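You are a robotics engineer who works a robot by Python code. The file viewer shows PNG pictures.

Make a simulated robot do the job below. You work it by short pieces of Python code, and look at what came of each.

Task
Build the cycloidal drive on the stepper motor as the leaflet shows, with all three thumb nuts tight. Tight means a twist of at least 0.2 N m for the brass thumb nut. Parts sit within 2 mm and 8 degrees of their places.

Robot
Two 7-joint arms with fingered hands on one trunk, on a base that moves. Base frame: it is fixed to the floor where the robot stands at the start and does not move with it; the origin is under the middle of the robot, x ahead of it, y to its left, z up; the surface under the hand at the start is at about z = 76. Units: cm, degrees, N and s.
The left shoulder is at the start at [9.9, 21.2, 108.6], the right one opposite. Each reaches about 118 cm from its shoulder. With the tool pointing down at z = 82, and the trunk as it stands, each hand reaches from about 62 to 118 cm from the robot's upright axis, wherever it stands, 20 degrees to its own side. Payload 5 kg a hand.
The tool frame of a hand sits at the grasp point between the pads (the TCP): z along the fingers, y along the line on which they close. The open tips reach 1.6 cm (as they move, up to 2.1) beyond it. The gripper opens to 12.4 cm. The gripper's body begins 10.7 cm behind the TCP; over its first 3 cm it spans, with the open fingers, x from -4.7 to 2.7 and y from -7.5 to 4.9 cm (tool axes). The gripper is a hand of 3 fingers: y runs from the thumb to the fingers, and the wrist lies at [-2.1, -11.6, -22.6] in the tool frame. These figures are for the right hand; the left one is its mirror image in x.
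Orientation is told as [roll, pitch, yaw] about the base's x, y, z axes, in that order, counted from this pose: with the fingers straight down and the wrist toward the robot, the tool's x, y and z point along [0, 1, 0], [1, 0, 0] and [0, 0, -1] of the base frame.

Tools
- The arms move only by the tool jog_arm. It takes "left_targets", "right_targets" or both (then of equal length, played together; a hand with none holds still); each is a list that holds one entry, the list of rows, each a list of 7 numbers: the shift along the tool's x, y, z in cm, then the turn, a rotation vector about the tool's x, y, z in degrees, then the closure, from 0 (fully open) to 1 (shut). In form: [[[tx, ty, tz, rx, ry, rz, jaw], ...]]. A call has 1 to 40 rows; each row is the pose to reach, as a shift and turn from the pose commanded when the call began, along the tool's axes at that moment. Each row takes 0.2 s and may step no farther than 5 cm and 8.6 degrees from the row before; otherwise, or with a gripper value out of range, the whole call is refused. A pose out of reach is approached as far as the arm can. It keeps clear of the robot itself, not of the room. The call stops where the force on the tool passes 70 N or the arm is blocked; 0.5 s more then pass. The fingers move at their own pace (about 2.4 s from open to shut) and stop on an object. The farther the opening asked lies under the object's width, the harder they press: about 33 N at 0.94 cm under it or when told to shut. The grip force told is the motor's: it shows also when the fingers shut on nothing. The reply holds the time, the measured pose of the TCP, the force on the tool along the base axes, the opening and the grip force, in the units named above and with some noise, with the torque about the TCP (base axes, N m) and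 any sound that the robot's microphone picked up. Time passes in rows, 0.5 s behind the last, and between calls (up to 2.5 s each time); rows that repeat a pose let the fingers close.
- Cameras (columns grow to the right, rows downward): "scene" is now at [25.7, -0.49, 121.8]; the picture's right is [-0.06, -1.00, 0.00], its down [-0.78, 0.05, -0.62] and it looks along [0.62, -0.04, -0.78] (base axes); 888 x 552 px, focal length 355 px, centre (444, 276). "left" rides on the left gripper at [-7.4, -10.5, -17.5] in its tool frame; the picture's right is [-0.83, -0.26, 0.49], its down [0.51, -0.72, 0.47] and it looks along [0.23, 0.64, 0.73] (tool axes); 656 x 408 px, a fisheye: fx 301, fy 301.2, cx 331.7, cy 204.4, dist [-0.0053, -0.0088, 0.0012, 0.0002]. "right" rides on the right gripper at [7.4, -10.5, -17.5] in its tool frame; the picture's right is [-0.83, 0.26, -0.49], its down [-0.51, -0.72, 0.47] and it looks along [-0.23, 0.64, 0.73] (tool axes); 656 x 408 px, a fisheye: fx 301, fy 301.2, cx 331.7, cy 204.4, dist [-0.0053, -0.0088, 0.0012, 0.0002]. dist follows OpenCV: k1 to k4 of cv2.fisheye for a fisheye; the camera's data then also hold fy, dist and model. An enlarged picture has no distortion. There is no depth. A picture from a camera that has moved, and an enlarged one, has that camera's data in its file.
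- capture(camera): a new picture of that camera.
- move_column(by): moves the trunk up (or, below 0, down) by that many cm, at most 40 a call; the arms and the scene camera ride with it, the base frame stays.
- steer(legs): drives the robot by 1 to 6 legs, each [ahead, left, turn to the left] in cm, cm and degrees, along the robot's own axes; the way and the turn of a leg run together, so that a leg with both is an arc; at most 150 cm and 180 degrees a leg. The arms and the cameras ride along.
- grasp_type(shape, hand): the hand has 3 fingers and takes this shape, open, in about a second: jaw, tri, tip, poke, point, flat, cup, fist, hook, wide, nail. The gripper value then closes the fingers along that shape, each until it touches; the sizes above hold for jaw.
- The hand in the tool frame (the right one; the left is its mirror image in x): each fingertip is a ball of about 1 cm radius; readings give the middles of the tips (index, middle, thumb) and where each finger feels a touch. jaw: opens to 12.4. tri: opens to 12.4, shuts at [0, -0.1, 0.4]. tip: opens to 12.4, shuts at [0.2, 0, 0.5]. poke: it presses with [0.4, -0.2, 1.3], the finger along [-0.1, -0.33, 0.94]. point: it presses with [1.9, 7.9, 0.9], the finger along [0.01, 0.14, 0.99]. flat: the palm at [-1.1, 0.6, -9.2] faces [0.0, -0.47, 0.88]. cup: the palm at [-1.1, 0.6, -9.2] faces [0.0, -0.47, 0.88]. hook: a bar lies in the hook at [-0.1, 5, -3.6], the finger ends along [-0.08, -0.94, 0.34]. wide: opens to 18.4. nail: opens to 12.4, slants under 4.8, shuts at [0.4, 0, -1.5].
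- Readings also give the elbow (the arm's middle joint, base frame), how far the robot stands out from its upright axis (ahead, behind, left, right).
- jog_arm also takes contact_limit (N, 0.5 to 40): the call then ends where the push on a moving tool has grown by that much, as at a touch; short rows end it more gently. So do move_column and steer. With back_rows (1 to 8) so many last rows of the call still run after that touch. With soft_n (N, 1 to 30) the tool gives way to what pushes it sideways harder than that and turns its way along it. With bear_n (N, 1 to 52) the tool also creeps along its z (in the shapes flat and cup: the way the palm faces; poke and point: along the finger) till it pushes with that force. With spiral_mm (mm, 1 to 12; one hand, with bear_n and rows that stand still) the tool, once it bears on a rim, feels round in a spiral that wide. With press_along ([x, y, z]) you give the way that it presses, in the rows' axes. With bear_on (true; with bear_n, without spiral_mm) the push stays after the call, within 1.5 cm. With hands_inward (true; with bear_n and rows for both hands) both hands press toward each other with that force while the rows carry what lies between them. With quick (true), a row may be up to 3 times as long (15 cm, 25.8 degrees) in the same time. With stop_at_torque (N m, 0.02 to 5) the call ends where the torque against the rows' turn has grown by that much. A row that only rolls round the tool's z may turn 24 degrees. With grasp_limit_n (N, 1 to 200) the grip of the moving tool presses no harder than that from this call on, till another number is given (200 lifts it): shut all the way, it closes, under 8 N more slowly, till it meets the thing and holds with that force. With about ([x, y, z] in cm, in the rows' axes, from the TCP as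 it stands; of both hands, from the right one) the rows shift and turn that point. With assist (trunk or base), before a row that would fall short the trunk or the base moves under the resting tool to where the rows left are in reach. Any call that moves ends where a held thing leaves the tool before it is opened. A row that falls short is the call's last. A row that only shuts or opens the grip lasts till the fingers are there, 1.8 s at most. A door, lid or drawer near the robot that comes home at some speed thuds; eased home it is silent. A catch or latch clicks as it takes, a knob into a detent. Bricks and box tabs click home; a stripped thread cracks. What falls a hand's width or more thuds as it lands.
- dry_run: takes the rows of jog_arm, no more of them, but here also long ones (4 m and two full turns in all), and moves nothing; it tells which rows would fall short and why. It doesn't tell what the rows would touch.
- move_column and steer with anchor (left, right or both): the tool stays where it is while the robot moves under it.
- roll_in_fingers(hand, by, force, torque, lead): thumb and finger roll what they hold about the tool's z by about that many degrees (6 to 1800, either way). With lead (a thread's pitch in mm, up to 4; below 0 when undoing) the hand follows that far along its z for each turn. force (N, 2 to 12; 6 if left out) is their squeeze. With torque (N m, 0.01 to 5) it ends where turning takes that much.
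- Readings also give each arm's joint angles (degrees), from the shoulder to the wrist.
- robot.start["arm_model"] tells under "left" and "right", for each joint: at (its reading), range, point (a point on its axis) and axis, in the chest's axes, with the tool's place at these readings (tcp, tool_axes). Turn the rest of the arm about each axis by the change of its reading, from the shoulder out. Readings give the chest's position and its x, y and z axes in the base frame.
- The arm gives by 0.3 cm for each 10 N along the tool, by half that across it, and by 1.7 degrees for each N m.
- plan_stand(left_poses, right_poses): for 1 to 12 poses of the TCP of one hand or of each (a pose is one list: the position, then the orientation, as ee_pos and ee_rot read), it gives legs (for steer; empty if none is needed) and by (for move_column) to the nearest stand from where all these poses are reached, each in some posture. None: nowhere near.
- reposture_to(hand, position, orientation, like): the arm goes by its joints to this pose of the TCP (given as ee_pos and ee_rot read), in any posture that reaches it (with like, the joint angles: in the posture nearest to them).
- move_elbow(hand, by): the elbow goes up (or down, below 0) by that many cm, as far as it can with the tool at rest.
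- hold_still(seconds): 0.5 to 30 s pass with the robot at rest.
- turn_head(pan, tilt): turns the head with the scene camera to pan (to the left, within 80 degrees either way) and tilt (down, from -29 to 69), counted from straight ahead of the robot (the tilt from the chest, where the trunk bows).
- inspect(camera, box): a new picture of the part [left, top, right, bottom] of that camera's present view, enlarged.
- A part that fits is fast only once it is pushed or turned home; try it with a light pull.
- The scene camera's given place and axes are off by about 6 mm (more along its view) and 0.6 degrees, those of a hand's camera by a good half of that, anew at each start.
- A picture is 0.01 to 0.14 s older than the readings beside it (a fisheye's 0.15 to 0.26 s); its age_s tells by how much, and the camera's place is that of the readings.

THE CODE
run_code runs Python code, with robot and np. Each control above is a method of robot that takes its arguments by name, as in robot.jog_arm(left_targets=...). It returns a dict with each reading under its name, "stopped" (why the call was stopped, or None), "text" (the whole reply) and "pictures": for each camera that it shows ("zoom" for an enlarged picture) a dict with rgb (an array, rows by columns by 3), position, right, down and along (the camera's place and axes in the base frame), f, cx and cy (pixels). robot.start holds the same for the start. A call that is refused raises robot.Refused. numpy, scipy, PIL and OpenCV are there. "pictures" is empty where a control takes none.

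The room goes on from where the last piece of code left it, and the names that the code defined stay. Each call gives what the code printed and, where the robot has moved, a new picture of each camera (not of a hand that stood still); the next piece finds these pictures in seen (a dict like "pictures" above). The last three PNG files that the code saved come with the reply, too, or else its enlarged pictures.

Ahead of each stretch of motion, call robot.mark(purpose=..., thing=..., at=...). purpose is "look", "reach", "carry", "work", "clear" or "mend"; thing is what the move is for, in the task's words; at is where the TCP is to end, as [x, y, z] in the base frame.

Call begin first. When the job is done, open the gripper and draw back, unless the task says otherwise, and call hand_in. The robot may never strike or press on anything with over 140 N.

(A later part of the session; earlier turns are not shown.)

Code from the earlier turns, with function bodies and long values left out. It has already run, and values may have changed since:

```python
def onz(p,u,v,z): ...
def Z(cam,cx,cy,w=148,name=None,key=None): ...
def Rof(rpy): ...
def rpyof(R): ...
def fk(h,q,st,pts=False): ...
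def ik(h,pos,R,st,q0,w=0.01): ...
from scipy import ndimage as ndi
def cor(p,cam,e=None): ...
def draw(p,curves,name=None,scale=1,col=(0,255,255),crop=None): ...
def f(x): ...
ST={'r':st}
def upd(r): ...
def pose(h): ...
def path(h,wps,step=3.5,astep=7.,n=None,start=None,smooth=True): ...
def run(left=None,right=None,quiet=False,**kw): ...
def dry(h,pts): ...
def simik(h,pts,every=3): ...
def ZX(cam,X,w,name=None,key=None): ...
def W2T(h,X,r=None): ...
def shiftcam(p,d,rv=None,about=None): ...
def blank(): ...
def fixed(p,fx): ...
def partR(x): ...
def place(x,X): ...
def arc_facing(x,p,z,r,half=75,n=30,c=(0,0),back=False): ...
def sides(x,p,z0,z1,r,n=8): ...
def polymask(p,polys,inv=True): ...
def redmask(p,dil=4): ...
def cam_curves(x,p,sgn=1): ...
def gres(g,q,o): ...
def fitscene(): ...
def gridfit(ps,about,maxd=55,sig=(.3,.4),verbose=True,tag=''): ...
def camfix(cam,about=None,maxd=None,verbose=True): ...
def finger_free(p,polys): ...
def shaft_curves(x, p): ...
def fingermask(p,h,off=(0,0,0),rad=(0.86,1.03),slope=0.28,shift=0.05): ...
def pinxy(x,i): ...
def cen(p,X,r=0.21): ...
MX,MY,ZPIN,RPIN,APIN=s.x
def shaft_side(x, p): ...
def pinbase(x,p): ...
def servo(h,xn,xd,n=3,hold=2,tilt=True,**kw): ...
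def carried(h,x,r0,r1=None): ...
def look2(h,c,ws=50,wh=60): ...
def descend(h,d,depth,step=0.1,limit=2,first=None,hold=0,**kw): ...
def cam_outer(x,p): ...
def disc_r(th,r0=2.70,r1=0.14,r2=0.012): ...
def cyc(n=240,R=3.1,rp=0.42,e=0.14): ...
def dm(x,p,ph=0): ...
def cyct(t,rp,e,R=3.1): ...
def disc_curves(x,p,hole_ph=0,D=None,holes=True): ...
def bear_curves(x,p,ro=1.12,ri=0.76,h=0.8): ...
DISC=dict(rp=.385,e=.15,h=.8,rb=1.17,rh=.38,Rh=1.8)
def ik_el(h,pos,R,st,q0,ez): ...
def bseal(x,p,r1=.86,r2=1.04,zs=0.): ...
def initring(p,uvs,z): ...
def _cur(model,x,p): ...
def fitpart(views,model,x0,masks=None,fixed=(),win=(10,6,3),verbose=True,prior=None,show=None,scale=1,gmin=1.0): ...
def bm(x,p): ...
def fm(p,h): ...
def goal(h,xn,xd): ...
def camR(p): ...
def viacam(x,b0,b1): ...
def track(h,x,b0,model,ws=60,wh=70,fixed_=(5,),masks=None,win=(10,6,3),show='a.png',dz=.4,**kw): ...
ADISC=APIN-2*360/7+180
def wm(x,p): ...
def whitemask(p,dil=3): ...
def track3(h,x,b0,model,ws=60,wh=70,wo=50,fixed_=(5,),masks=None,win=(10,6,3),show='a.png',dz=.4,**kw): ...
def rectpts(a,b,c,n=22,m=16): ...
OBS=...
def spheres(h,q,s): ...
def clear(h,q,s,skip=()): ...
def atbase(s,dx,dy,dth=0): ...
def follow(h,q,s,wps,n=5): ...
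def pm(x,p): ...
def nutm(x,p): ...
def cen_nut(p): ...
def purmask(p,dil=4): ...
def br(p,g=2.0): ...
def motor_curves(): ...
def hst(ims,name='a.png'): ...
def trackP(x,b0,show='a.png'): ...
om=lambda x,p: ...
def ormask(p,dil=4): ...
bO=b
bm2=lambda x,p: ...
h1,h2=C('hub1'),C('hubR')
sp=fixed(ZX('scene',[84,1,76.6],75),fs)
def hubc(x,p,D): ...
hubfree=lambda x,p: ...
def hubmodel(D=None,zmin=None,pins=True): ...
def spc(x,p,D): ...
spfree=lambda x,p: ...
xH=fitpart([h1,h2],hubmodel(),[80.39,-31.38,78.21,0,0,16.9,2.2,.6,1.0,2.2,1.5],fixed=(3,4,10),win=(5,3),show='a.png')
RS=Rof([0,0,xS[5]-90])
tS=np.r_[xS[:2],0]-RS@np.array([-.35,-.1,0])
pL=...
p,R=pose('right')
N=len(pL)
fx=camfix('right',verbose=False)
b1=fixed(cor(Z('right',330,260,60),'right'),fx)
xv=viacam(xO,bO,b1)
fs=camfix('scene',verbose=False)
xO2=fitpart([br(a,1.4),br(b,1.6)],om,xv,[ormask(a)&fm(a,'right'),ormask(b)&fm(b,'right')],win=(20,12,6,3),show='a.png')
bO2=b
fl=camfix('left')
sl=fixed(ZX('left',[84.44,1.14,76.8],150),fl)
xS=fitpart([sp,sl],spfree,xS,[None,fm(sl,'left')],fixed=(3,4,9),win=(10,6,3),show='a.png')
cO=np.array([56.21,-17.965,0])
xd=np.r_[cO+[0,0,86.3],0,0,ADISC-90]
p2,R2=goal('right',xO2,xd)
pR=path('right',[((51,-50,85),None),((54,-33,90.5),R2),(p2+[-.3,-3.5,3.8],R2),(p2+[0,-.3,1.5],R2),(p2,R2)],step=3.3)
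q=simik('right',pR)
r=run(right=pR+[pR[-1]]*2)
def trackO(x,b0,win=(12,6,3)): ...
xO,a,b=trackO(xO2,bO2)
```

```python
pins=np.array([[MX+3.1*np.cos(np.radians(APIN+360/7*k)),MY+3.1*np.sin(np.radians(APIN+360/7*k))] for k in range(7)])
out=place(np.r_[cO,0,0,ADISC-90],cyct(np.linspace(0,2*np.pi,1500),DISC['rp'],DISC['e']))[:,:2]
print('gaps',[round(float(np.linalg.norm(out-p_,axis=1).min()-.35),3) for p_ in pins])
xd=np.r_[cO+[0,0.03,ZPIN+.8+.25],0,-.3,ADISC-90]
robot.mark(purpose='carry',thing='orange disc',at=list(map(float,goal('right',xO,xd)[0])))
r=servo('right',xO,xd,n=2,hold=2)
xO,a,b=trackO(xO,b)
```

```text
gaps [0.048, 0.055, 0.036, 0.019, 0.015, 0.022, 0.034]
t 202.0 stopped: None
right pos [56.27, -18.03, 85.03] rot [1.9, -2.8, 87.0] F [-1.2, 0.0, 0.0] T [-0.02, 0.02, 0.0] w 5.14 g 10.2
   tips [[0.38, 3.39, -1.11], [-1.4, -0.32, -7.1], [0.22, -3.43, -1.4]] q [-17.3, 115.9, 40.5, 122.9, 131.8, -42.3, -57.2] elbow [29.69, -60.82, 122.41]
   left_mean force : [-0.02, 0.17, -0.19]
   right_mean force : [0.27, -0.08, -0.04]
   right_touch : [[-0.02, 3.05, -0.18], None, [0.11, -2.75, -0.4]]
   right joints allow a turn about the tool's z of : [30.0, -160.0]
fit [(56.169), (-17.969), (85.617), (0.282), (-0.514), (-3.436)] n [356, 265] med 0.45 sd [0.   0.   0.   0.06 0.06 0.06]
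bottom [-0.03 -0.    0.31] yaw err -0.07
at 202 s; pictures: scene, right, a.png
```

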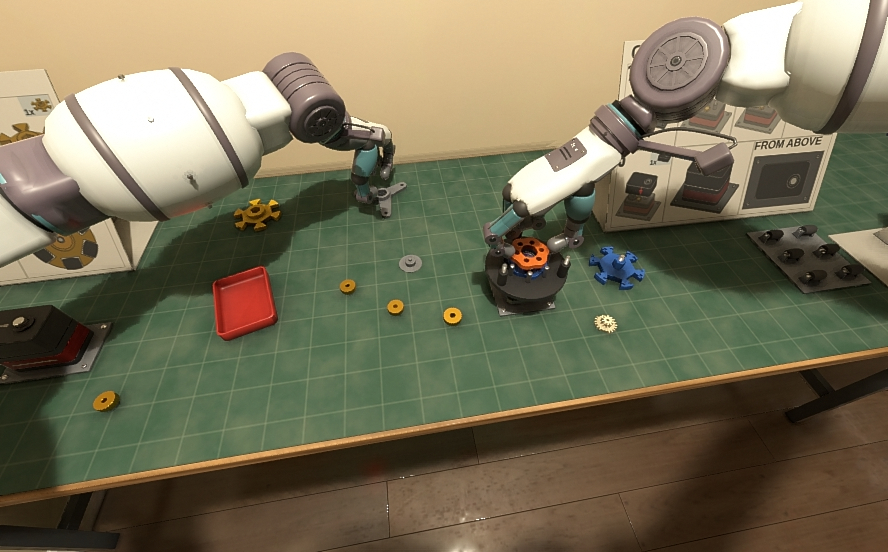

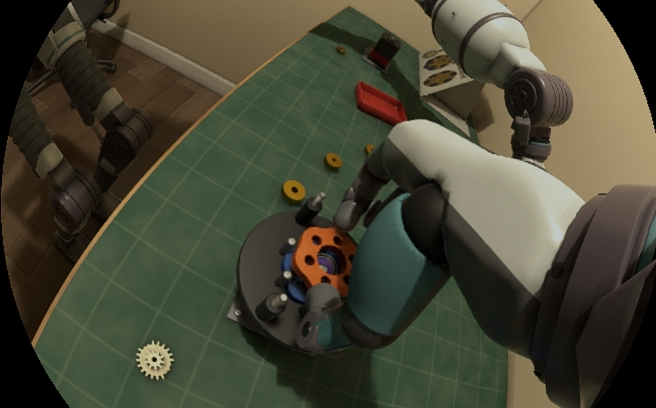

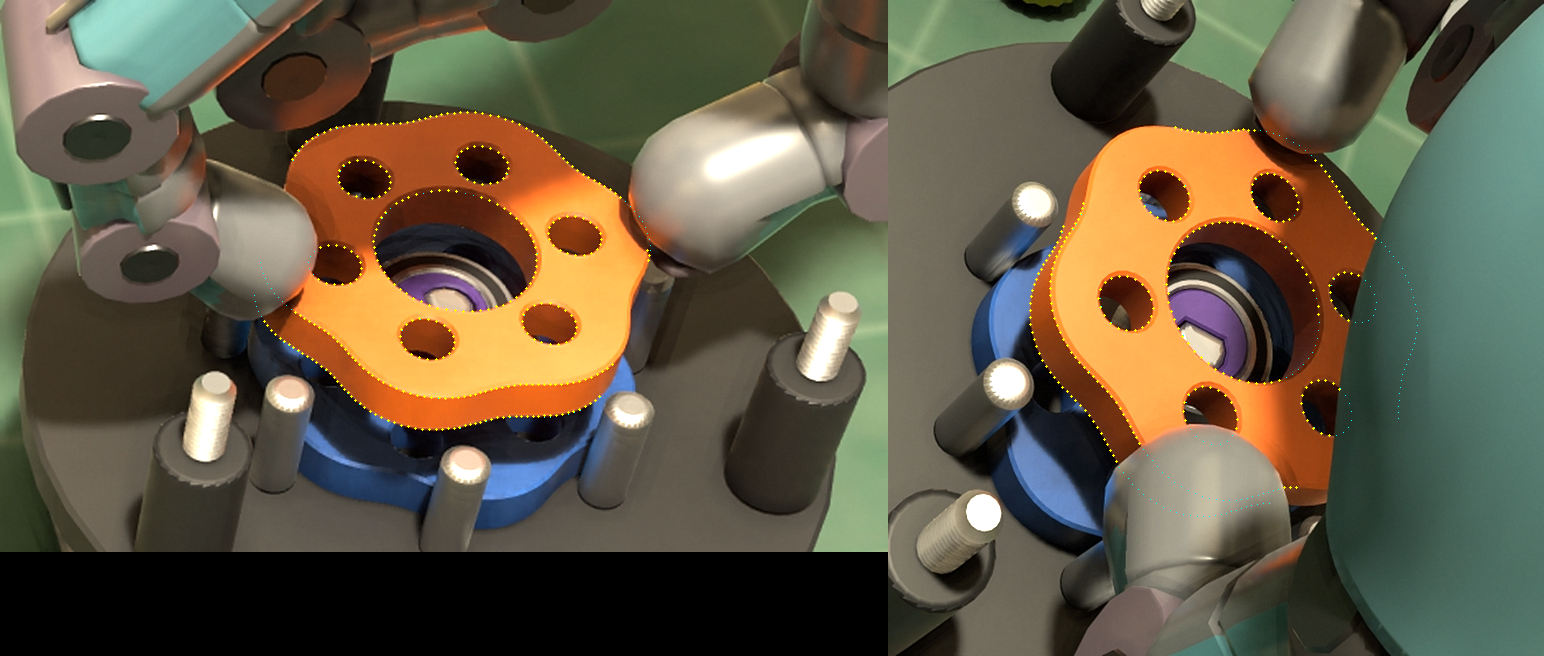

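```python
robot.mark(purpose='carry',thing='orange disc',at=list(map(float,pose('right')[0]-[0,0,.8])))
r=descend('right',[.03,.015],.85,step=.1,limit=2,first=[.12],hold=1)
xO,a,b=trackO(xO,b)
```

```text
t 203.7 stopped: stopped in row 6 (right hand): the force on the tool changed by as much as was asked; the commanded pose now lies on the row's line, as far along as the tool got
right pos [56.25, -18.32, 84.67] rot [1.9, -2.8, 87.0] F [-0.1, 0.6, 0.5] T [-0.01, 0.02, 0.0] w 5.16 g 10.1
   tips [[0.38, 3.39, -1.11], [-1.4, -0.32, -7.1], [0.22, -3.43, -1.4]] q [-17.7, 115.9, 40.4, 122.8, 131.6, -42.1, -57.4] elbow [29.75, -60.85, 121.87]
   right_touch : [[-0.06, 2.99, -0.12], None, [0.06, -2.69, -0.36]]
   right joints allow a turn about the tool's z of : [30.0, -160.0]
   stopped in row 6 (right hand) : the force on the tool changed by as much as was asked; the commanded pose now lies on the row's line, as far along as the tool got
fit [(56.169), (-18.071), (85.202), (-0.021), (0.275), (-3.438)] n [357, 260] med 0.29 sd [0.   0.   0.   0.05 0.05 0.05]
bottom [-0.04 -0.11 -0.11] yaw err -0.07
at 204 s; pictures: scene, right, a.png
```

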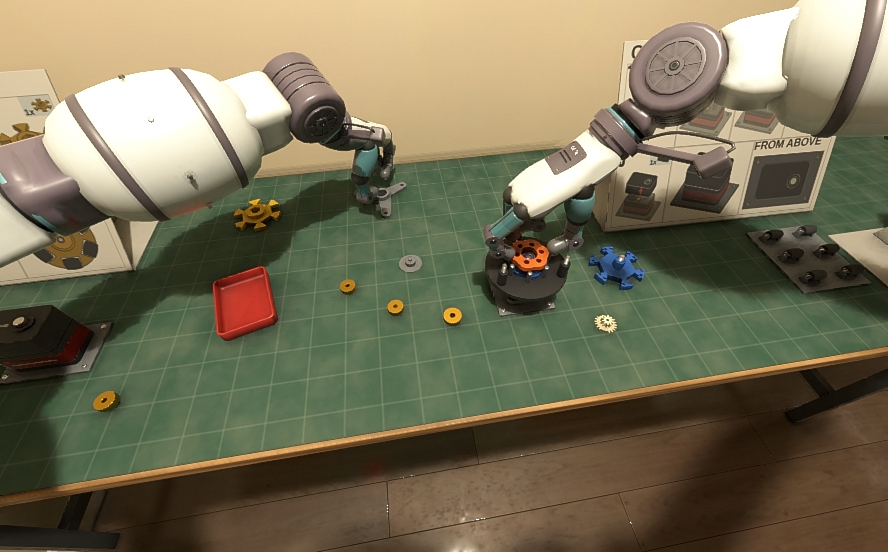

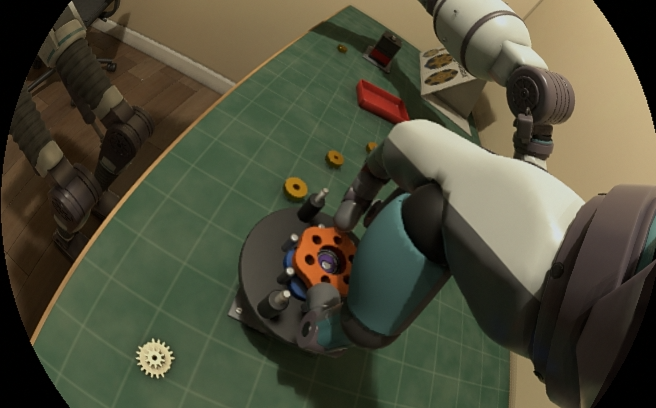

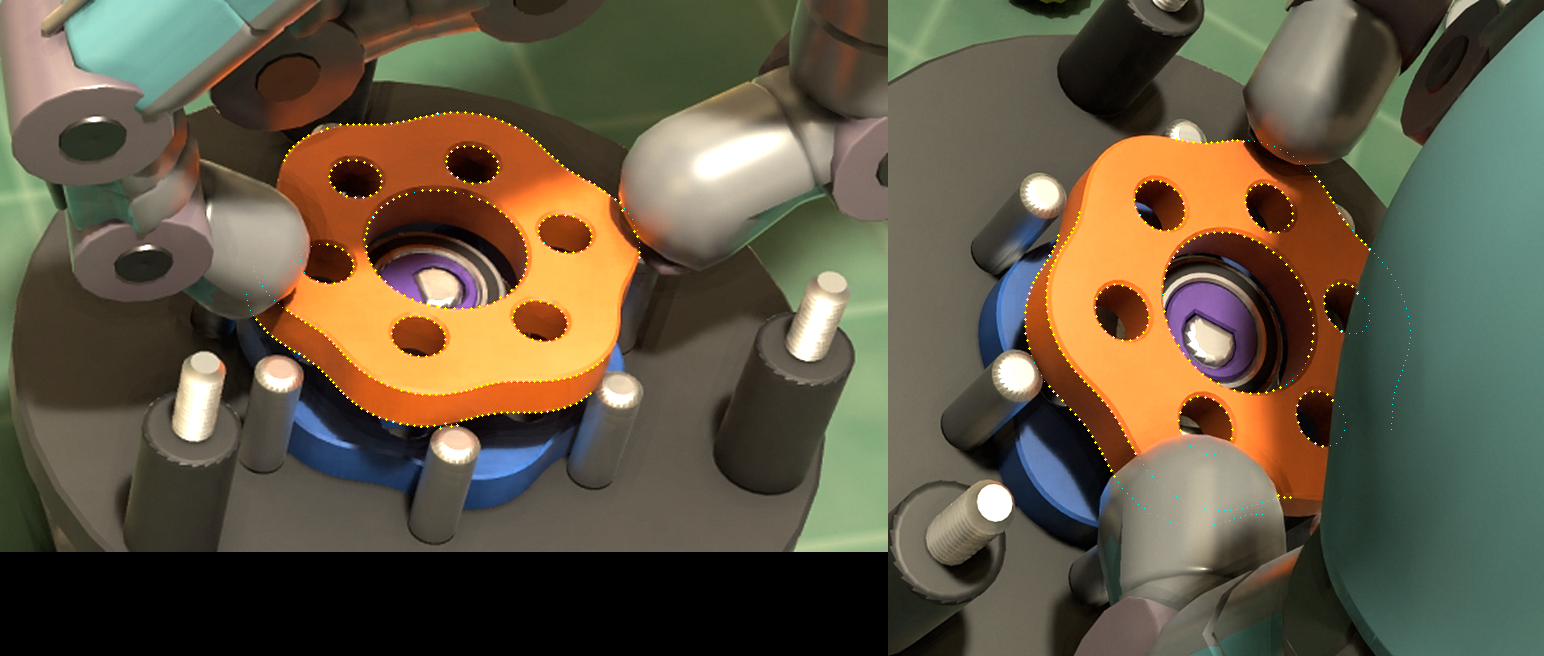

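```python
r=descend('right',[.04,.12],.5,step=.08,limit=2.5,first=[0.0,.03],hold=1)
xO,a,b=trackO(xO,b)
```

```text
t 206.0 stopped: stopped in row 8 (right hand): the force on the tool changed by as much as was asked; the commanded pose now lies on the row's line, as far along as the tool got
right pos [56.3, -18.2, 84.16] rot [1.9, -2.8, 87.0] F [-0.1, 0.3, -0.7] T [-0.01, 0.02, 0.0] w 5.16 g 10.3
   tips [[0.38, 3.39, -1.11], [-1.4, -0.32, -7.1], [0.22, -3.43, -1.4]] q [-18.2, 116.1, 40.4, 122.8, 131.5, -41.6, -57.5] elbow [29.96, -60.58, 122.21]
   right_touch : [[0.02, 2.98, -0.11], None, [0.05, -2.67, -0.44]]
   right joints allow a turn about the tool's z of : [30.0, -160.0]
   stopped in row 8 (right hand) : the force on the tool changed by as much as was asked; the commanded pose now lies on the row's line, as far along as the tool got
fit [(56.187), (-17.948), (84.79), (-0.133), (-0.313), (-3.418)] n [338, 258] med 0.29 sd [0.   0.   0.   0.06 0.05 0.05]
bottom [-0.02  0.01 -0.52] yaw err -0.05
at 206 s; pictures: scene, right, a.png
```

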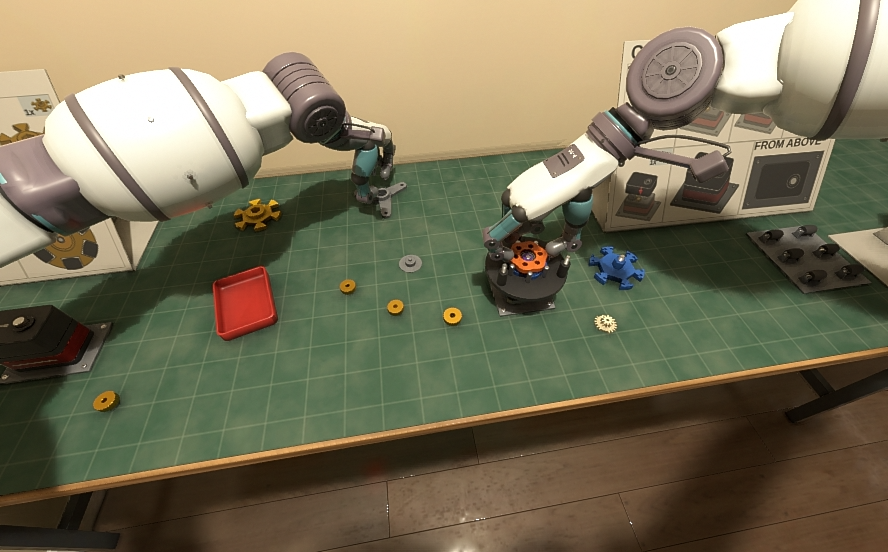

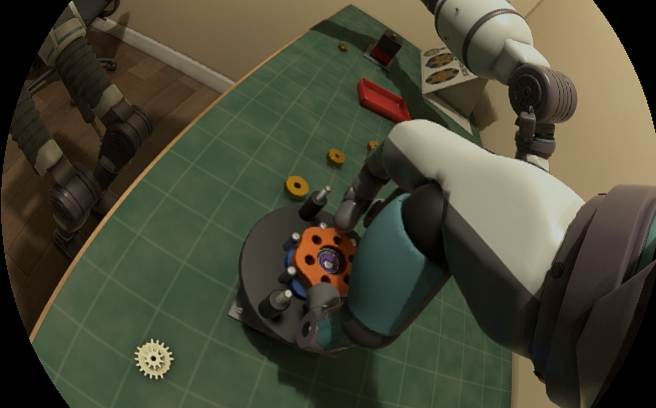

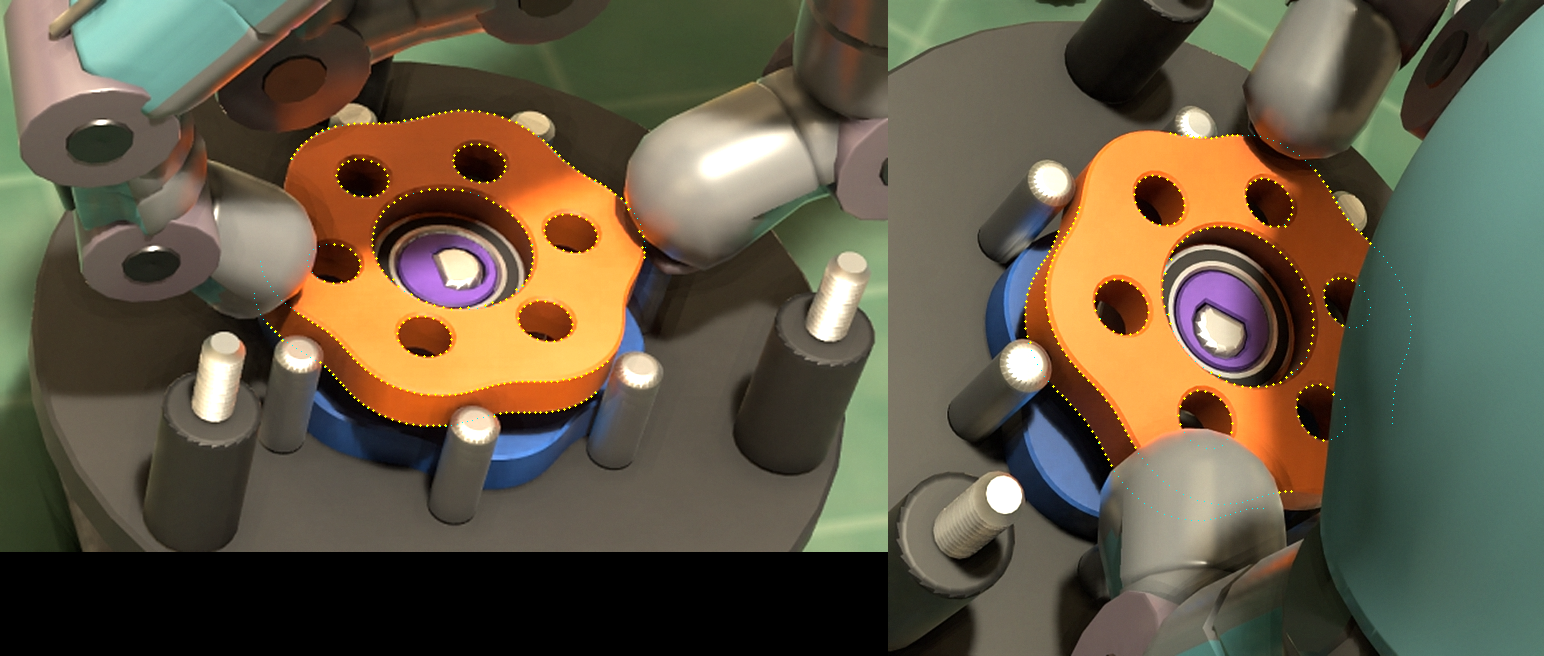

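```python
p,R=pose('right')
robot.mark(purpose='clear',thing='orange disc',at=list(map(float,p+[0,0,4.5])))
pts=[(p+[0,0,.04],R,.56),(p+[0,0,.15],R,.55),(p+[0,0,.25],R,.55),(p+[0,0,.7],R,.55),(p+[0,0,1.8],R,.55),(p+[0,0,3.5],R,.58),(p+[.2,0,4.5],R,.62),(p+[.2,0,4.5],R,.62)]
r=run(right=pts)
fs=camfix('scene',verbose=False); fx=camfix('right',verbose=False)
a=fixed(ZX('scene',[MX,MY,84],70),fs); b=fixed(ZX('right',[MX,MY,84],100),fx)
om2=lambda x,p:[c for i,c in enumerate(om(x,p)) if i!=2]
xOs=fitpart([br(a,1.3),br(b,1.4)],om2,np.r_[cO+[0,0,84.29],0,0,ADISC-90],[ormask(a),ormask(b)],show='a.png')
```

```text
t 208.1 stopped: None
right pos [56.27, -18.14, 88.72] rot [1.9, -2.8, 87.0] F [0.4, 0.1, 0.2] T [-0.04, 0.0, 0.0] w 4.99 g 5.8
   tips [[0.22, 3.29, -1.28], [-1.34, -0.38, -5.72], [0.28, -3.39, -1.41]] q [-14.1, 115.4, 42.0, 122.9, 133.3, -45.7, -55.3] elbow [28.47, -60.91, 122.81]
   right joints allow a turn about the tool's z of : [40.0, -160.0]
fit [(56.191), (-17.974), (84.283), (0.043), (-0.075), (-4.249)] n [302, 262] med 0.29 sd [0.   0.   0.   0.05 0.04 0.05]
at 208 s; pictures: scene, right, a.png
```

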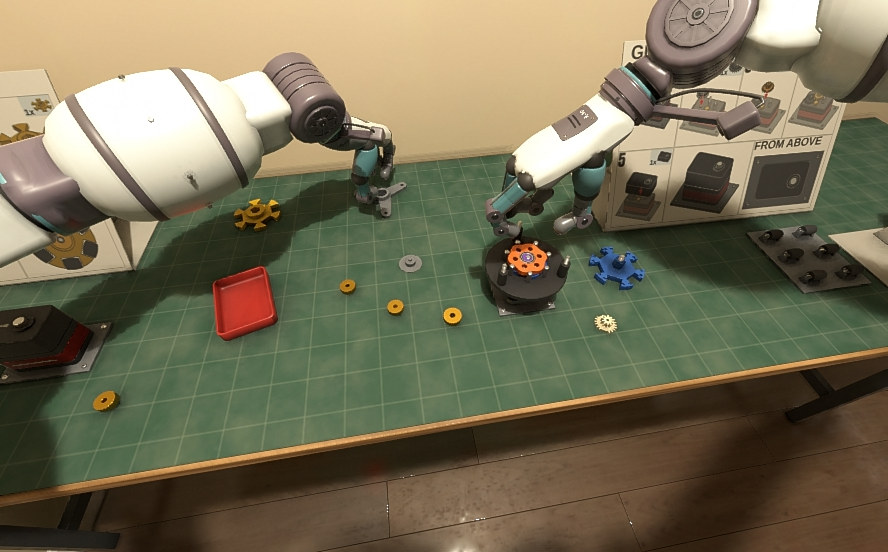

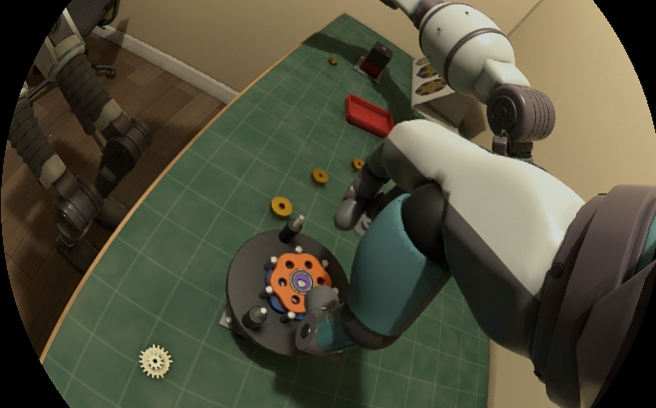

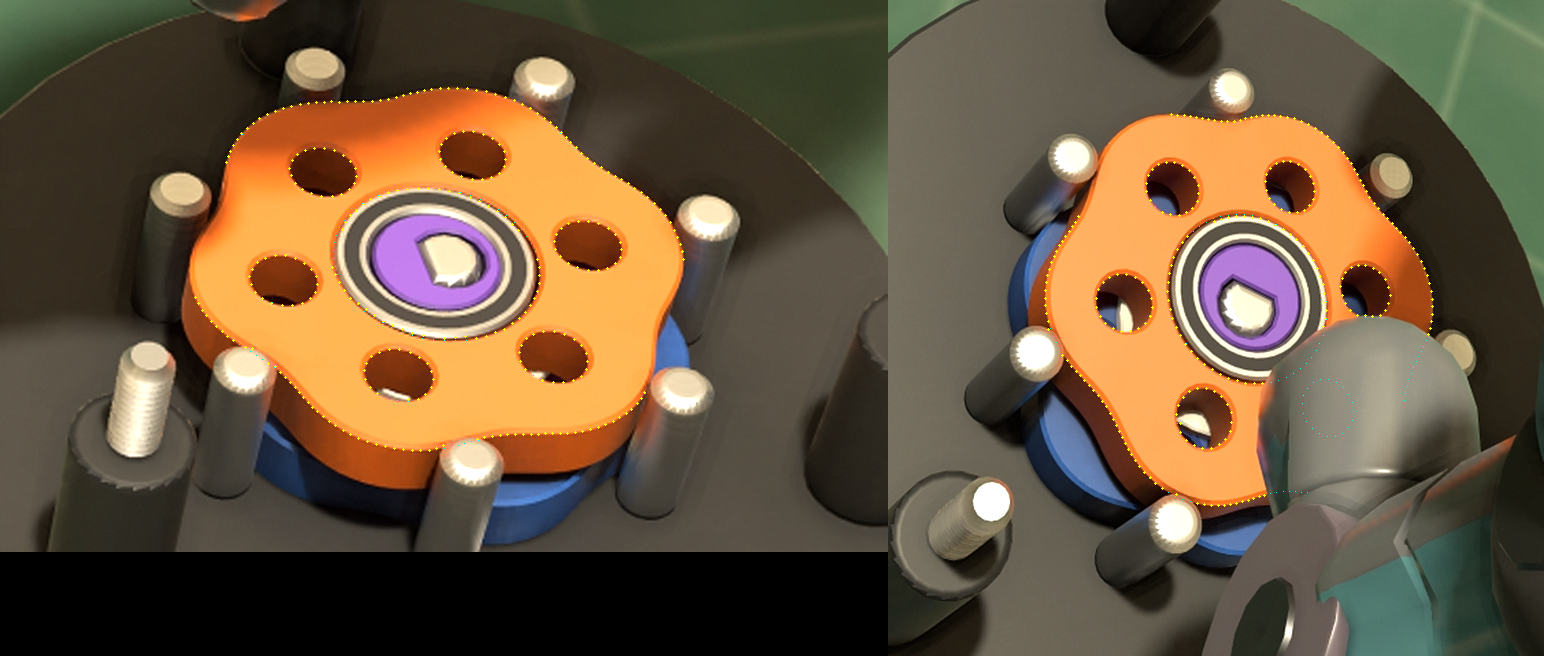

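```python
def chk(h,pts,show=3):
    q=ST['r'][h+'_joint angles']; cl=[]
    for i,(p_,R_,j_) in enumerate(pts):
        q,e=ik(h,p_,R_,ST['r'],q); cl.append(clear(h,q,ST['r']))
        if show and (i%show==0 or i==len(pts)-1): print(i,p_,q.round(0),round(e,2),'elbow',fk(h,q,ST['r'],True)[2][3].round(0),cl[-1])
    print('min',min(cl),len(pts)); return q
print(OBS['servo'].min(0),OBS['servo'].max(0))
RH=Rof([0,0,xH[5]]); tH=np.r_[xH[:2],0]-RH@np.array([.35,-.15,0])
pR=path('right',[((60,-20,90),[1,-1,68],.66),((71,-26,88),[0,0,32],.72),(tH+[-1.2,.6,84],RH,.73),(tH+[0,0,81.2],RH,.73)],step=3.5)
q=chk('right',pR)
q,c,e=follow('right',q,ST['r'],[(tH+[0,0,78.3],xH[5])]); print(q.round(0),c)
```

```text
[ 61.55 -82.92  76.4 ] [ 82.25 -39.   102.04]
0 [ 56.91 -18.46  88.94] [-13. 115.  41. 123. 132. -44. -52.] 0.0 elbow [ 28. -61. 123.] (8.4, 'hand-motor')
3 [ 61.16 -20.64  89.79] [ -5. 117.  33. 123. 122. -35. -30.] 0.0 elbow [ 27. -61. 126.] (9.0, 'hand-motor')
6 [ 67.17 -23.91  88.7 ] [ -0. 125.  22. 119. 112. -24.  -6.] 0.0 elbow [ 29. -57. 131.] (10.8, 'hand-motor')
9 [ 73.83 -27.7   86.66] [ -1. 139.  11. 113. 107. -11.  17.] 0.0 elbow [ 34. -50. 138.] (7.9, 'hand-servo')
12 [ 80.19 -31.45  82.23] [ -9. 147.   7. 103. 108.  -4.  27.] 0.0 elbow [ 40. -45. 137.] (2.4, 'hand-servo')
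13 [ 80.63 -31.67  81.2 ] [-10. 147.   7. 102. 107.  -3.  28.] 0.0 elbow [ 41. -45. 136.] (1.9, 'hand-servo')
min (1.9, 'hand-servo') 14
[-14. 142.  13. 101.  79.  -7.  51.] (0.7, 'hand-servo')
at 208 s; pictures: none, as the robot has not moved
```

```python
print('sheet corner',onz(h1,790,165,76.2),onz(h2,1605-888,50,76.2))
fl=camfix('left',verbose=False); lv=fixed(ZX('left',[80,-33,80],200),fl)
sv=fixed(ZX('scene',[78,-38,86],330),fs)
X=OBS['servo']; e=X[X[:,1]>-41.5]
hst([draw(sv,[e],col=(255,0,0)),draw(lv,[e],col=(255,0,0))])
print(e[::4])
for yw in (7,-3,-13,-23,-33,-43):
    q,c,e_=follow('right',ST['r']['right_joint angles'],ST['r'],[((68,-23,90),(87+yw)/2-20),(tH+[-1,1,84],yw),(tH+[0,0,78.3],yw)]); print(yw,q.round(0),c,e_,fk('right',q,ST['r'],True)[2][3].round(0))
```

```text
sheet corner [ 84.5  -39.81  76.2 ] [ 84.51 -39.85  76.2 ]
[[ 65.51 -39.    76.4 ]
 [ 69.97 -39.42  83.24]
 [ 74.44 -39.83  90.08]
 [ 78.9  -40.25  96.92]
 [ 65.32 -41.02  76.4 ]
 [ 69.78 -41.43  83.24]]
7 [-17. 135.  22. 104.  64. -22.  68.] (2.0, 'hand-servo') 0.0 [ 39. -52. 129.]
-3 [-18. 135.  24. 105.  59. -30.  82.] (3.3, 'hand-servo') 0.0 [ 40. -51. 129.]
-13 [-20. 135.  28. 106.  57. -39.  91.] (3.8, 'hand-servo') 0.0 [ 40. -51. 128.]
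-23 [-20. 138.  28. 106.  58. -45. 101.] (4.4, 'hand-servo') 0.0 [ 41. -50. 128.]
-33 [-20. 140.  28. 106.  62. -51. 109.] (4.9, 'hand-servo') 0.0 [ 43. -48. 129.]
-43 [-23. 140.  32. 104.  65. -59. 115.] (4.6, 'hand-servo') 0.0 [ 44. -48. 128.]
at 208 s; pictures: a.png
```

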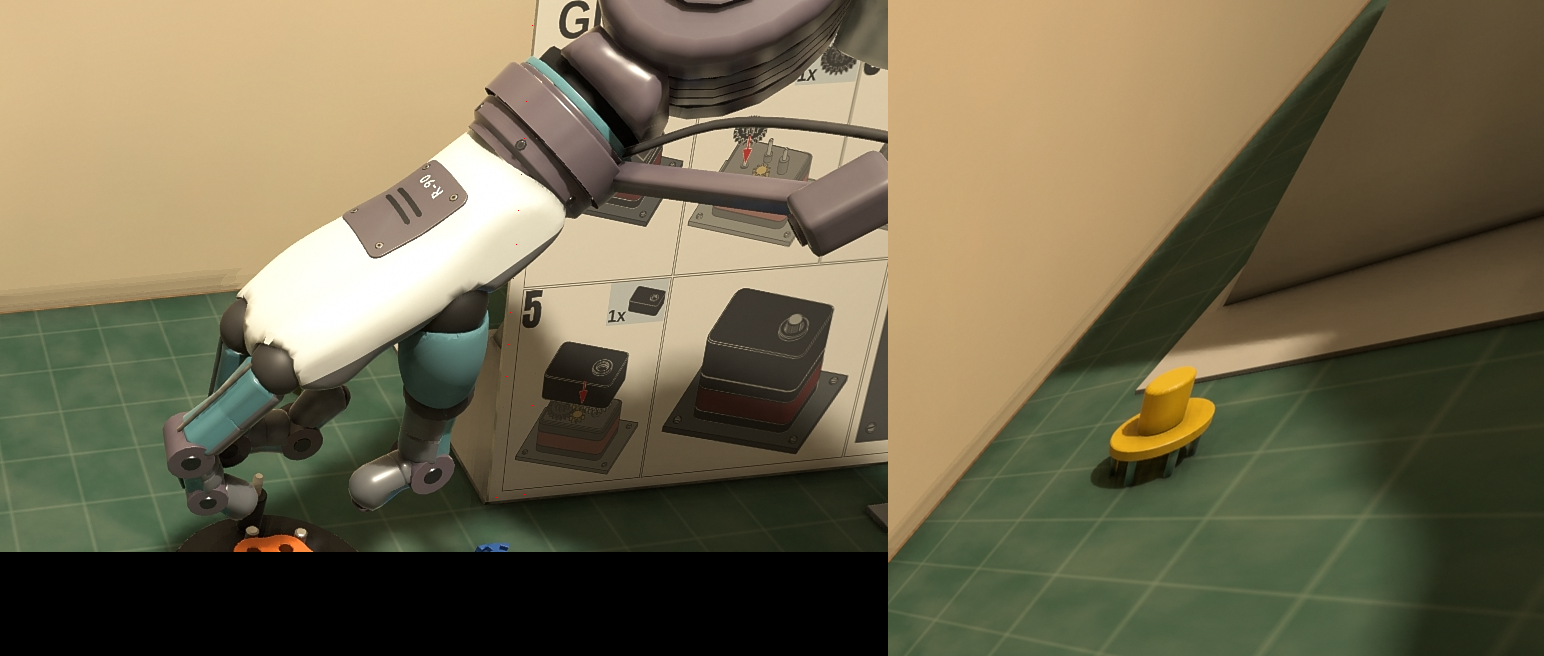

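```python
YH=-36; RH=Rof([0,0,YH]); tH=np.r_[xH[:2],0]-RH@np.array([.35,-.15,0])
pR=path('right',[((59.5,-19.5,90),[1,-1,55],.66),((69,-24,89),[0,0,-8],.72),(tH+[-1.8,1.2,84.5],RH,.73),(tH+[0,0,81.3],RH,.73)],step=3.5,astep=7.5)
q=chk('right',pR,2)
r_=dry('right',pR); blank()
```

```text
0 [ 56.63 -18.29  88.86] [-13. 115.  41. 124. 131. -44. -51.] 0.0 elbow [ 28. -61. 123.] (8.4, 'hand-motor')
2 [ 58.05 -18.89  89.42] [ -6. 116.  34. 126. 123. -36. -33.] 0.0 elbow [ 27. -61. 125.] (8.7, 'hand-motor')
4 [ 59.47 -19.49  89.99] [  2. 120.  25. 128. 112. -28. -11.] 0.0 elbow [ 26. -60. 130.] (9.1, 'hand-motor')
6 [ 61.58 -20.49  89.78] [  7. 128.  16. 129.  97. -20.  17.] 0.0 elbow [ 27. -56. 135.] (9.1, 'hand-motor')
8 [ 63.71 -21.5   89.56] [  5. 127.  20. 130.  75. -27.  48.] 0.0 elbow [ 28. -56. 134.] (9.7, 'hand-motor')
10 [ 65.84 -22.5   89.33] [  1. 127.  24. 129.  65. -37.  68.] 0.0 elbow [ 29. -56. 133.] (10.6, 'hand-motor')
12 [ 67.97 -23.51  89.11] [ -2. 129.  27. 128.  62. -45.  84.] 0.0 elbow [ 31. -55. 134.] (11.2, 'hand-motor')
14 [ 71.48 -25.71  87.82] [ -6. 133.  29. 123.  62. -52.  96.] 0.0 elbow [ 34. -53. 134.] (10.2, 'hand-servo')
16 [ 76.28 -29.02  85.55] [-12. 137.  30. 115.  65. -56. 105.] 0.0 elbow [ 38. -50. 132.] (5.8, 'hand-servo')
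18 [ 79.76 -31.39  82.26] [-17. 139.  30. 108.  65. -56. 108.] 0.0 elbow [ 41. -49. 130.] (4.7, 'hand-servo')
19 [ 80.3  -31.75  81.3 ] [-18. 139.  30. 107.  65. -55. 108.] 0.0 elbow [ 42. -49. 130.] (4.8, 'hand-servo')
min (4.5, 'hand-servo') 20
every row is in reach
right fingertips at the last pose, as now bent (base frame): [[83.3, -33.4, 82.6], [79.4, -32.6, 87.0], [77.9, -29.5, 82.7]]
at 208 s; pictures: scene, z.png
```

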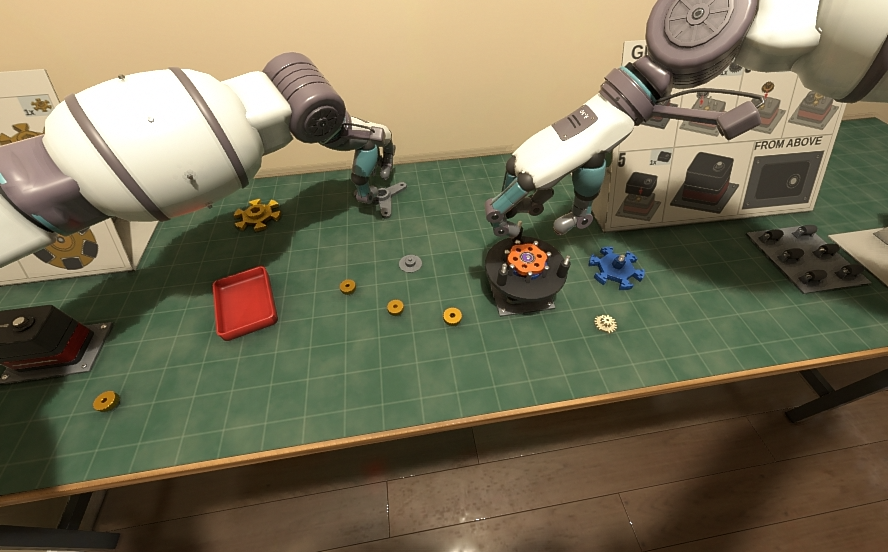

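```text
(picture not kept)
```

```python
pl,Rl=pose('left'); dL=Rl@np.array([-.59+.35,.08,0])
pL=path('left',[(pl+dL+[0,0,-.6],Rl,.67),(pl+dL+[0,0,-1.55],Rl,.67)],n=6)
robot.mark(purpose='reach',thing='yellow hub (right hand); grey spider (left hand)',at=list(map(float,tH+[0,0,81.3])))
r=run(right=pR+[pR[-1]]*2,left=pL)
fs=camfix('scene',verbose=False); fx=camfix('right'); fl=camfix('left')
b=fixed(ZX('right',xH[:3]+[0,0,.5],110),fx); lv=fixed(ZX('left',xH[:3],70),fl)
HD=(2.205,.59,.997,2.2,1.52)
def yelmask(p,dil=5):
    im=p['rgb'].astype(float); m=(im[...,0]>3.2*im[...,2])&(im[...,1]>2*im[...,2])&(im[...,0]>1.15*im[...,1])&(im[...,0]>25)
    return ndi.binary_dilation(ndi.binary_opening(m,iterations=1),iterations=dil)
xh=fitpart([b,lv],hubmodel(HD),xH[:6],[fm(b,'right'),None],fixed=(3,4),win=(10,6,3),show='a.png'); print('hub in tool',W2T('right',xh[:3]-fx[0][:3]))
SD=(1.493,1.041,.885,.68,.34); spm=lambda x,p: spc(x,p,SD)
sl=fixed(ZX('left',xS[:3],150),fl)
xs_=fitpart([sl],spm,xS[:6],[fm(sl,'left')],fixed=(2,3,4),win=(8,4,3),show='b.png'); print('spider in tool',W2T('left',xs_[:3]-fl[0][:3]))
```

```text
t 212.7 stopped: None
left pos [84.64, 1.39, 76.86] rot [-0.1, 0.1, -28.3] F [0.1, -0.6, -1.5] T [0.02, -0.02, -0.01] w 4.01 g 0.1
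   tips [[-0.31, 2.98, -1.39], [1.29, -0.5, -5.66], [-0.3, -3.04, -1.55]] q [111.5, 31.9, -84.0, 93.5, 55.9, -59.1, 39.4] elbow [51.36, 45.84, 100.57]
right pos [80.27, -31.7, 81.3] rot [0.0, 0.2, -36.0] F [0.5, 0.4, 0.1] T [0.03, 0.02, 0.02] w 3.44 g 0.1
   tips [[0.36, 2.67, -1.39], [-1.34, -0.38, -5.72], [0.34, -2.79, -1.64]] q [-21.7, 135.6, 35.7, 106.2, 63.3, -59.0, 105.5] elbow [41.18, -50.97, 127.31]
   left_mean force : [0.24, -0.32, -0.3]
   right_mean force : [0.49, 0.36, -0.22]
   left joints allow a turn about the tool's z of : [180.0, -150.0]
   right joints allow a turn about the tool's z of : [100.0, -50.0]
right fix [ 0.03  0.18  0.1   0.06  0.34 -0.14] n 47 med 0.22 sd [0.01 0.   0.01 0.03 0.03 0.01]
left fix [-0.14  0.05  0.11  0.15  0.1  -0.05] n 62 med 0.24 sd [0.   0.   0.   0.01 0.02 0.01]
fit [(80.176), (-31.286), (78.384), (0.0), (0.0), (16.902)] n [142, 210] med 0.4 sd [0.   0.   0.   0.16]
hub in tool [ 0.12 -0.22  3.01]
fit [(84.204), (1.131), (76.77), (0.0), (0.0), (61.788)] n [138] med 0.39 sd [0.   0.   0.07]
spider in tool [-0.42 -0.11  0.2 ]
at 213 s; pictures: scene, right, left, a.png, b.png
```

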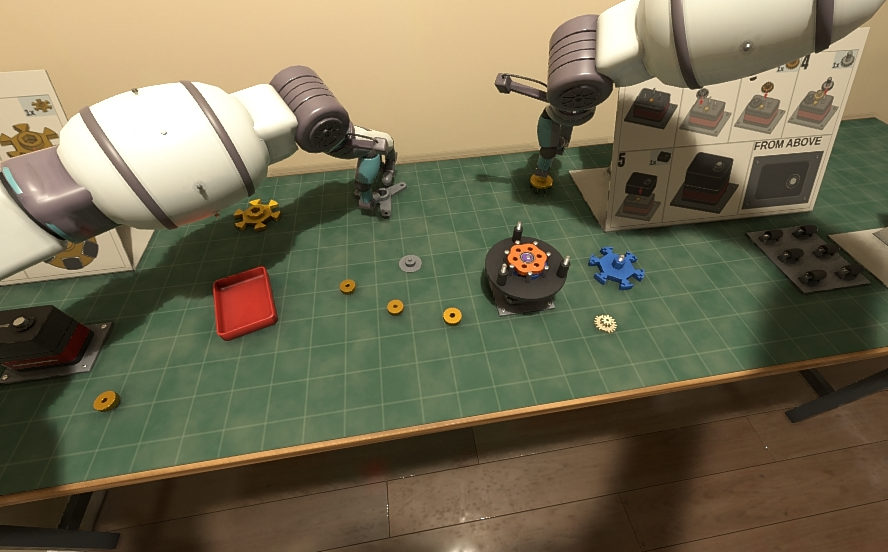

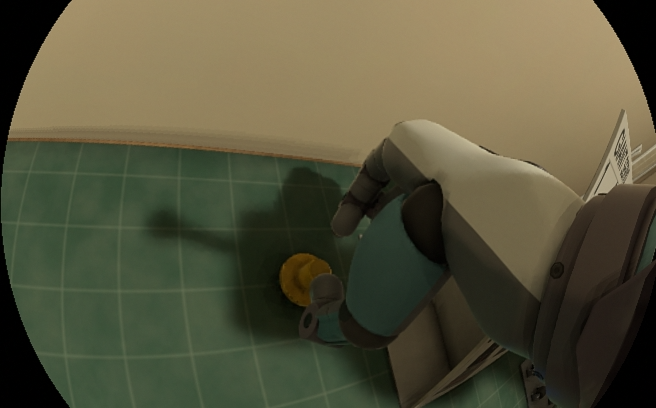

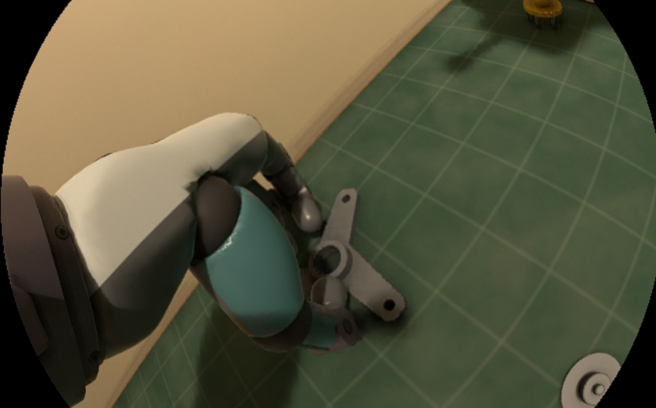

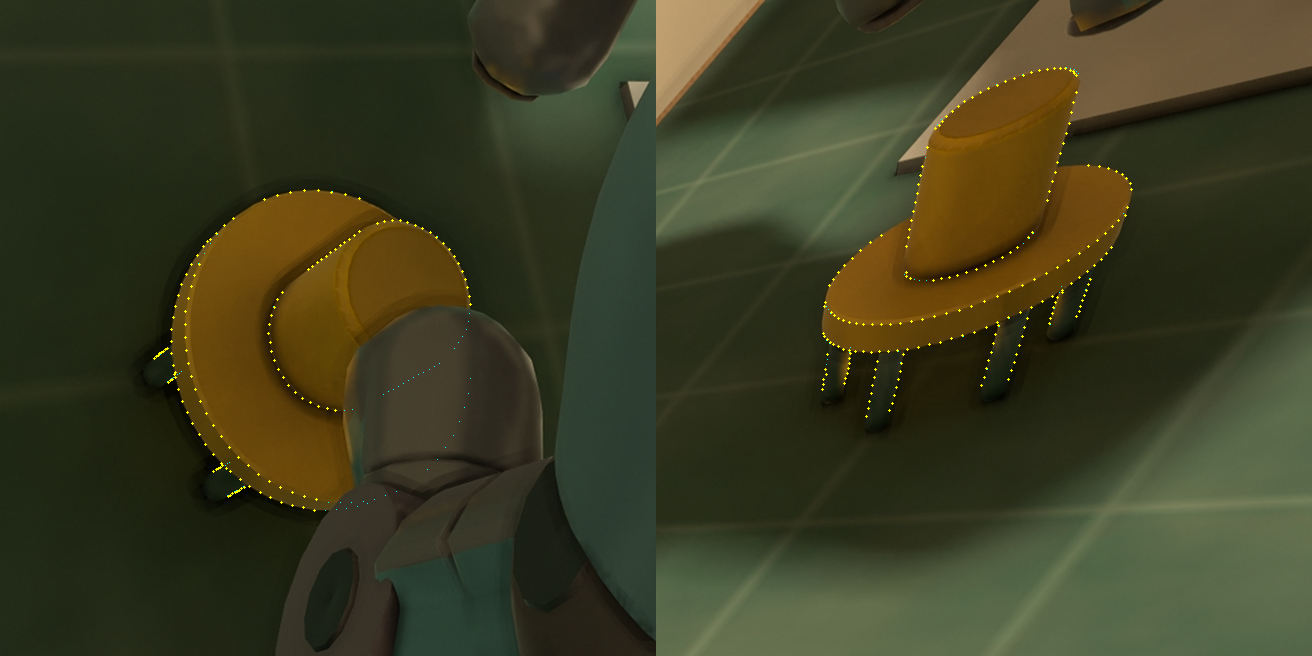

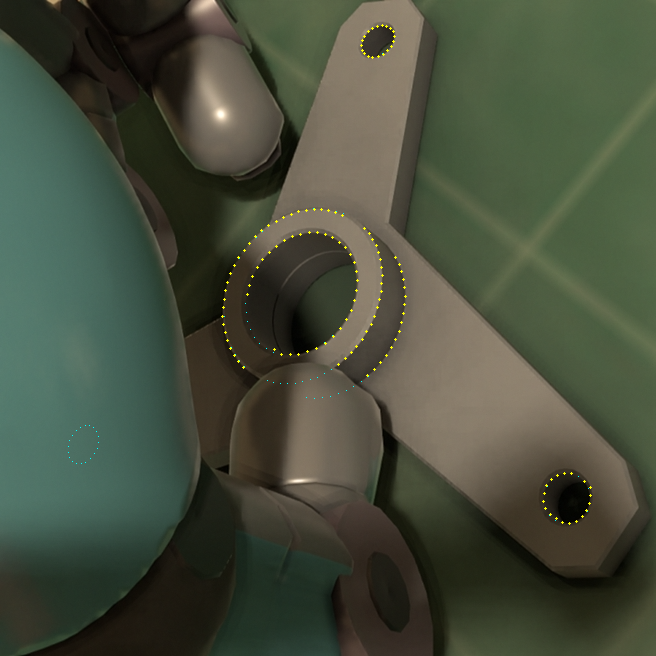

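```python
xH=xh.copy(); HD=(2.205,.59,.997,2.2,1.69)
p,R=pose('right'); d=R@np.array([-.22,-.09,0]); pl,Rl=pose('left'); dl=Rl@np.array([-.03,0,0])
zs=[.5,1.2,1.9,2.45,2.8,2.9,2.9,2.9]; zl=[0,.1,.2,.3,.4,.5,.58,.62]
robot.mark(purpose='reach',thing='yellow hub (right hand); grey spider (left hand)',at=list(map(float,p+d-[0,0,2.9])))
r=run(right=[(p+d-[0,0,z],R,.75) for z in zs],left=[(pl+dl-[0,0,z],Rl,.67) for z in zl],contact_limit=2)
fx=camfix('right',verbose=False); fl=camfix('left',verbose=False)
b=fixed(ZX('right',xH[:3]+[0,0,.5],110),fx); lv=fixed(ZX('left',xH[:3],70),fl)
xh=fitpart([b,lv],hubmodel(HD),xH[:6],[fm(b,'right'),fm(lv,'right')],fixed=(3,4),win=(10,6,3),show='a.png'); print('hub in tool',W2T('right',xh[:3]-fx[0][:3]))
sl=fixed(ZX('left',xS[:3],150),fl)
xs_=fitpart([sl],spm,xS[:6],[fm(sl,'left')],fixed=(2,3,4),win=(8,4,3),show='b.png'); print('spider in tool',W2T('left',xs_[:3]-fl[0][:3]))
```

```text
t 215.4 stopped: stopped in row 8 (left hand): the force on the tool changed by as much as was asked; the commanded pose now lies on the row's line, as far along as the tool got
left pos [84.61, 1.26, 76.24] rot [-0.1, 0.1, -28.3] F [-0.6, -0.4, 1.2] T [-0.01, -0.01, 0.0] w 4.09 g 0.1
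   tips [[-0.41, 3.01, -1.52], [1.29, -0.5, -5.66], [-0.3, -3.04, -1.55]] q [111.0, 31.9, -84.0, 93.5, 55.4, -58.8, 39.5] elbow [51.02, 45.64, 100.27]
right pos [80.22, -31.91, 78.38] rot [0.0, 0.1, -36.0] F [0.5, 0.1, -0.2] T [-0.02, 0.03, 0.01] w 3.17 g 0.1
   tips [[0.35, 2.68, -1.37], [-1.34, -0.39, -5.52], [0.32, -2.56, -1.74]] q [-24.4, 135.9, 35.2, 105.8, 60.5, -57.9, 108.0] elbow [41.92, -50.51, 125.72]
   left_touch : [[-0.89, 2.53, -0.39], None, None]
   left joints allow a turn about the tool's z of : [180.0, -150.0]
   right joints allow a turn about the tool's z of : [100.0, -50.0]
   stopped in row 8 (left hand) : the force on the tool changed by as much as was asked; the commanded pose now lies on the row's line, as far along as the tool got
fit [(80.169), (-31.281), (78.391), (0.0), (0.0), (16.85)] n [141, 181] med 0.42 sd [0.   0.   0.   0.15]
hub in tool [ 0.28 -0.33 -0.13]
fit [(84.207), (1.132), (76.77), (0.0), (0.0), (61.777)] n [143] med 0.45 sd [0.   0.   0.07]
spider in tool [-0.31 -0.08 -0.41]
at 215 s; pictures: scene, right, left, a.png, b.png
```

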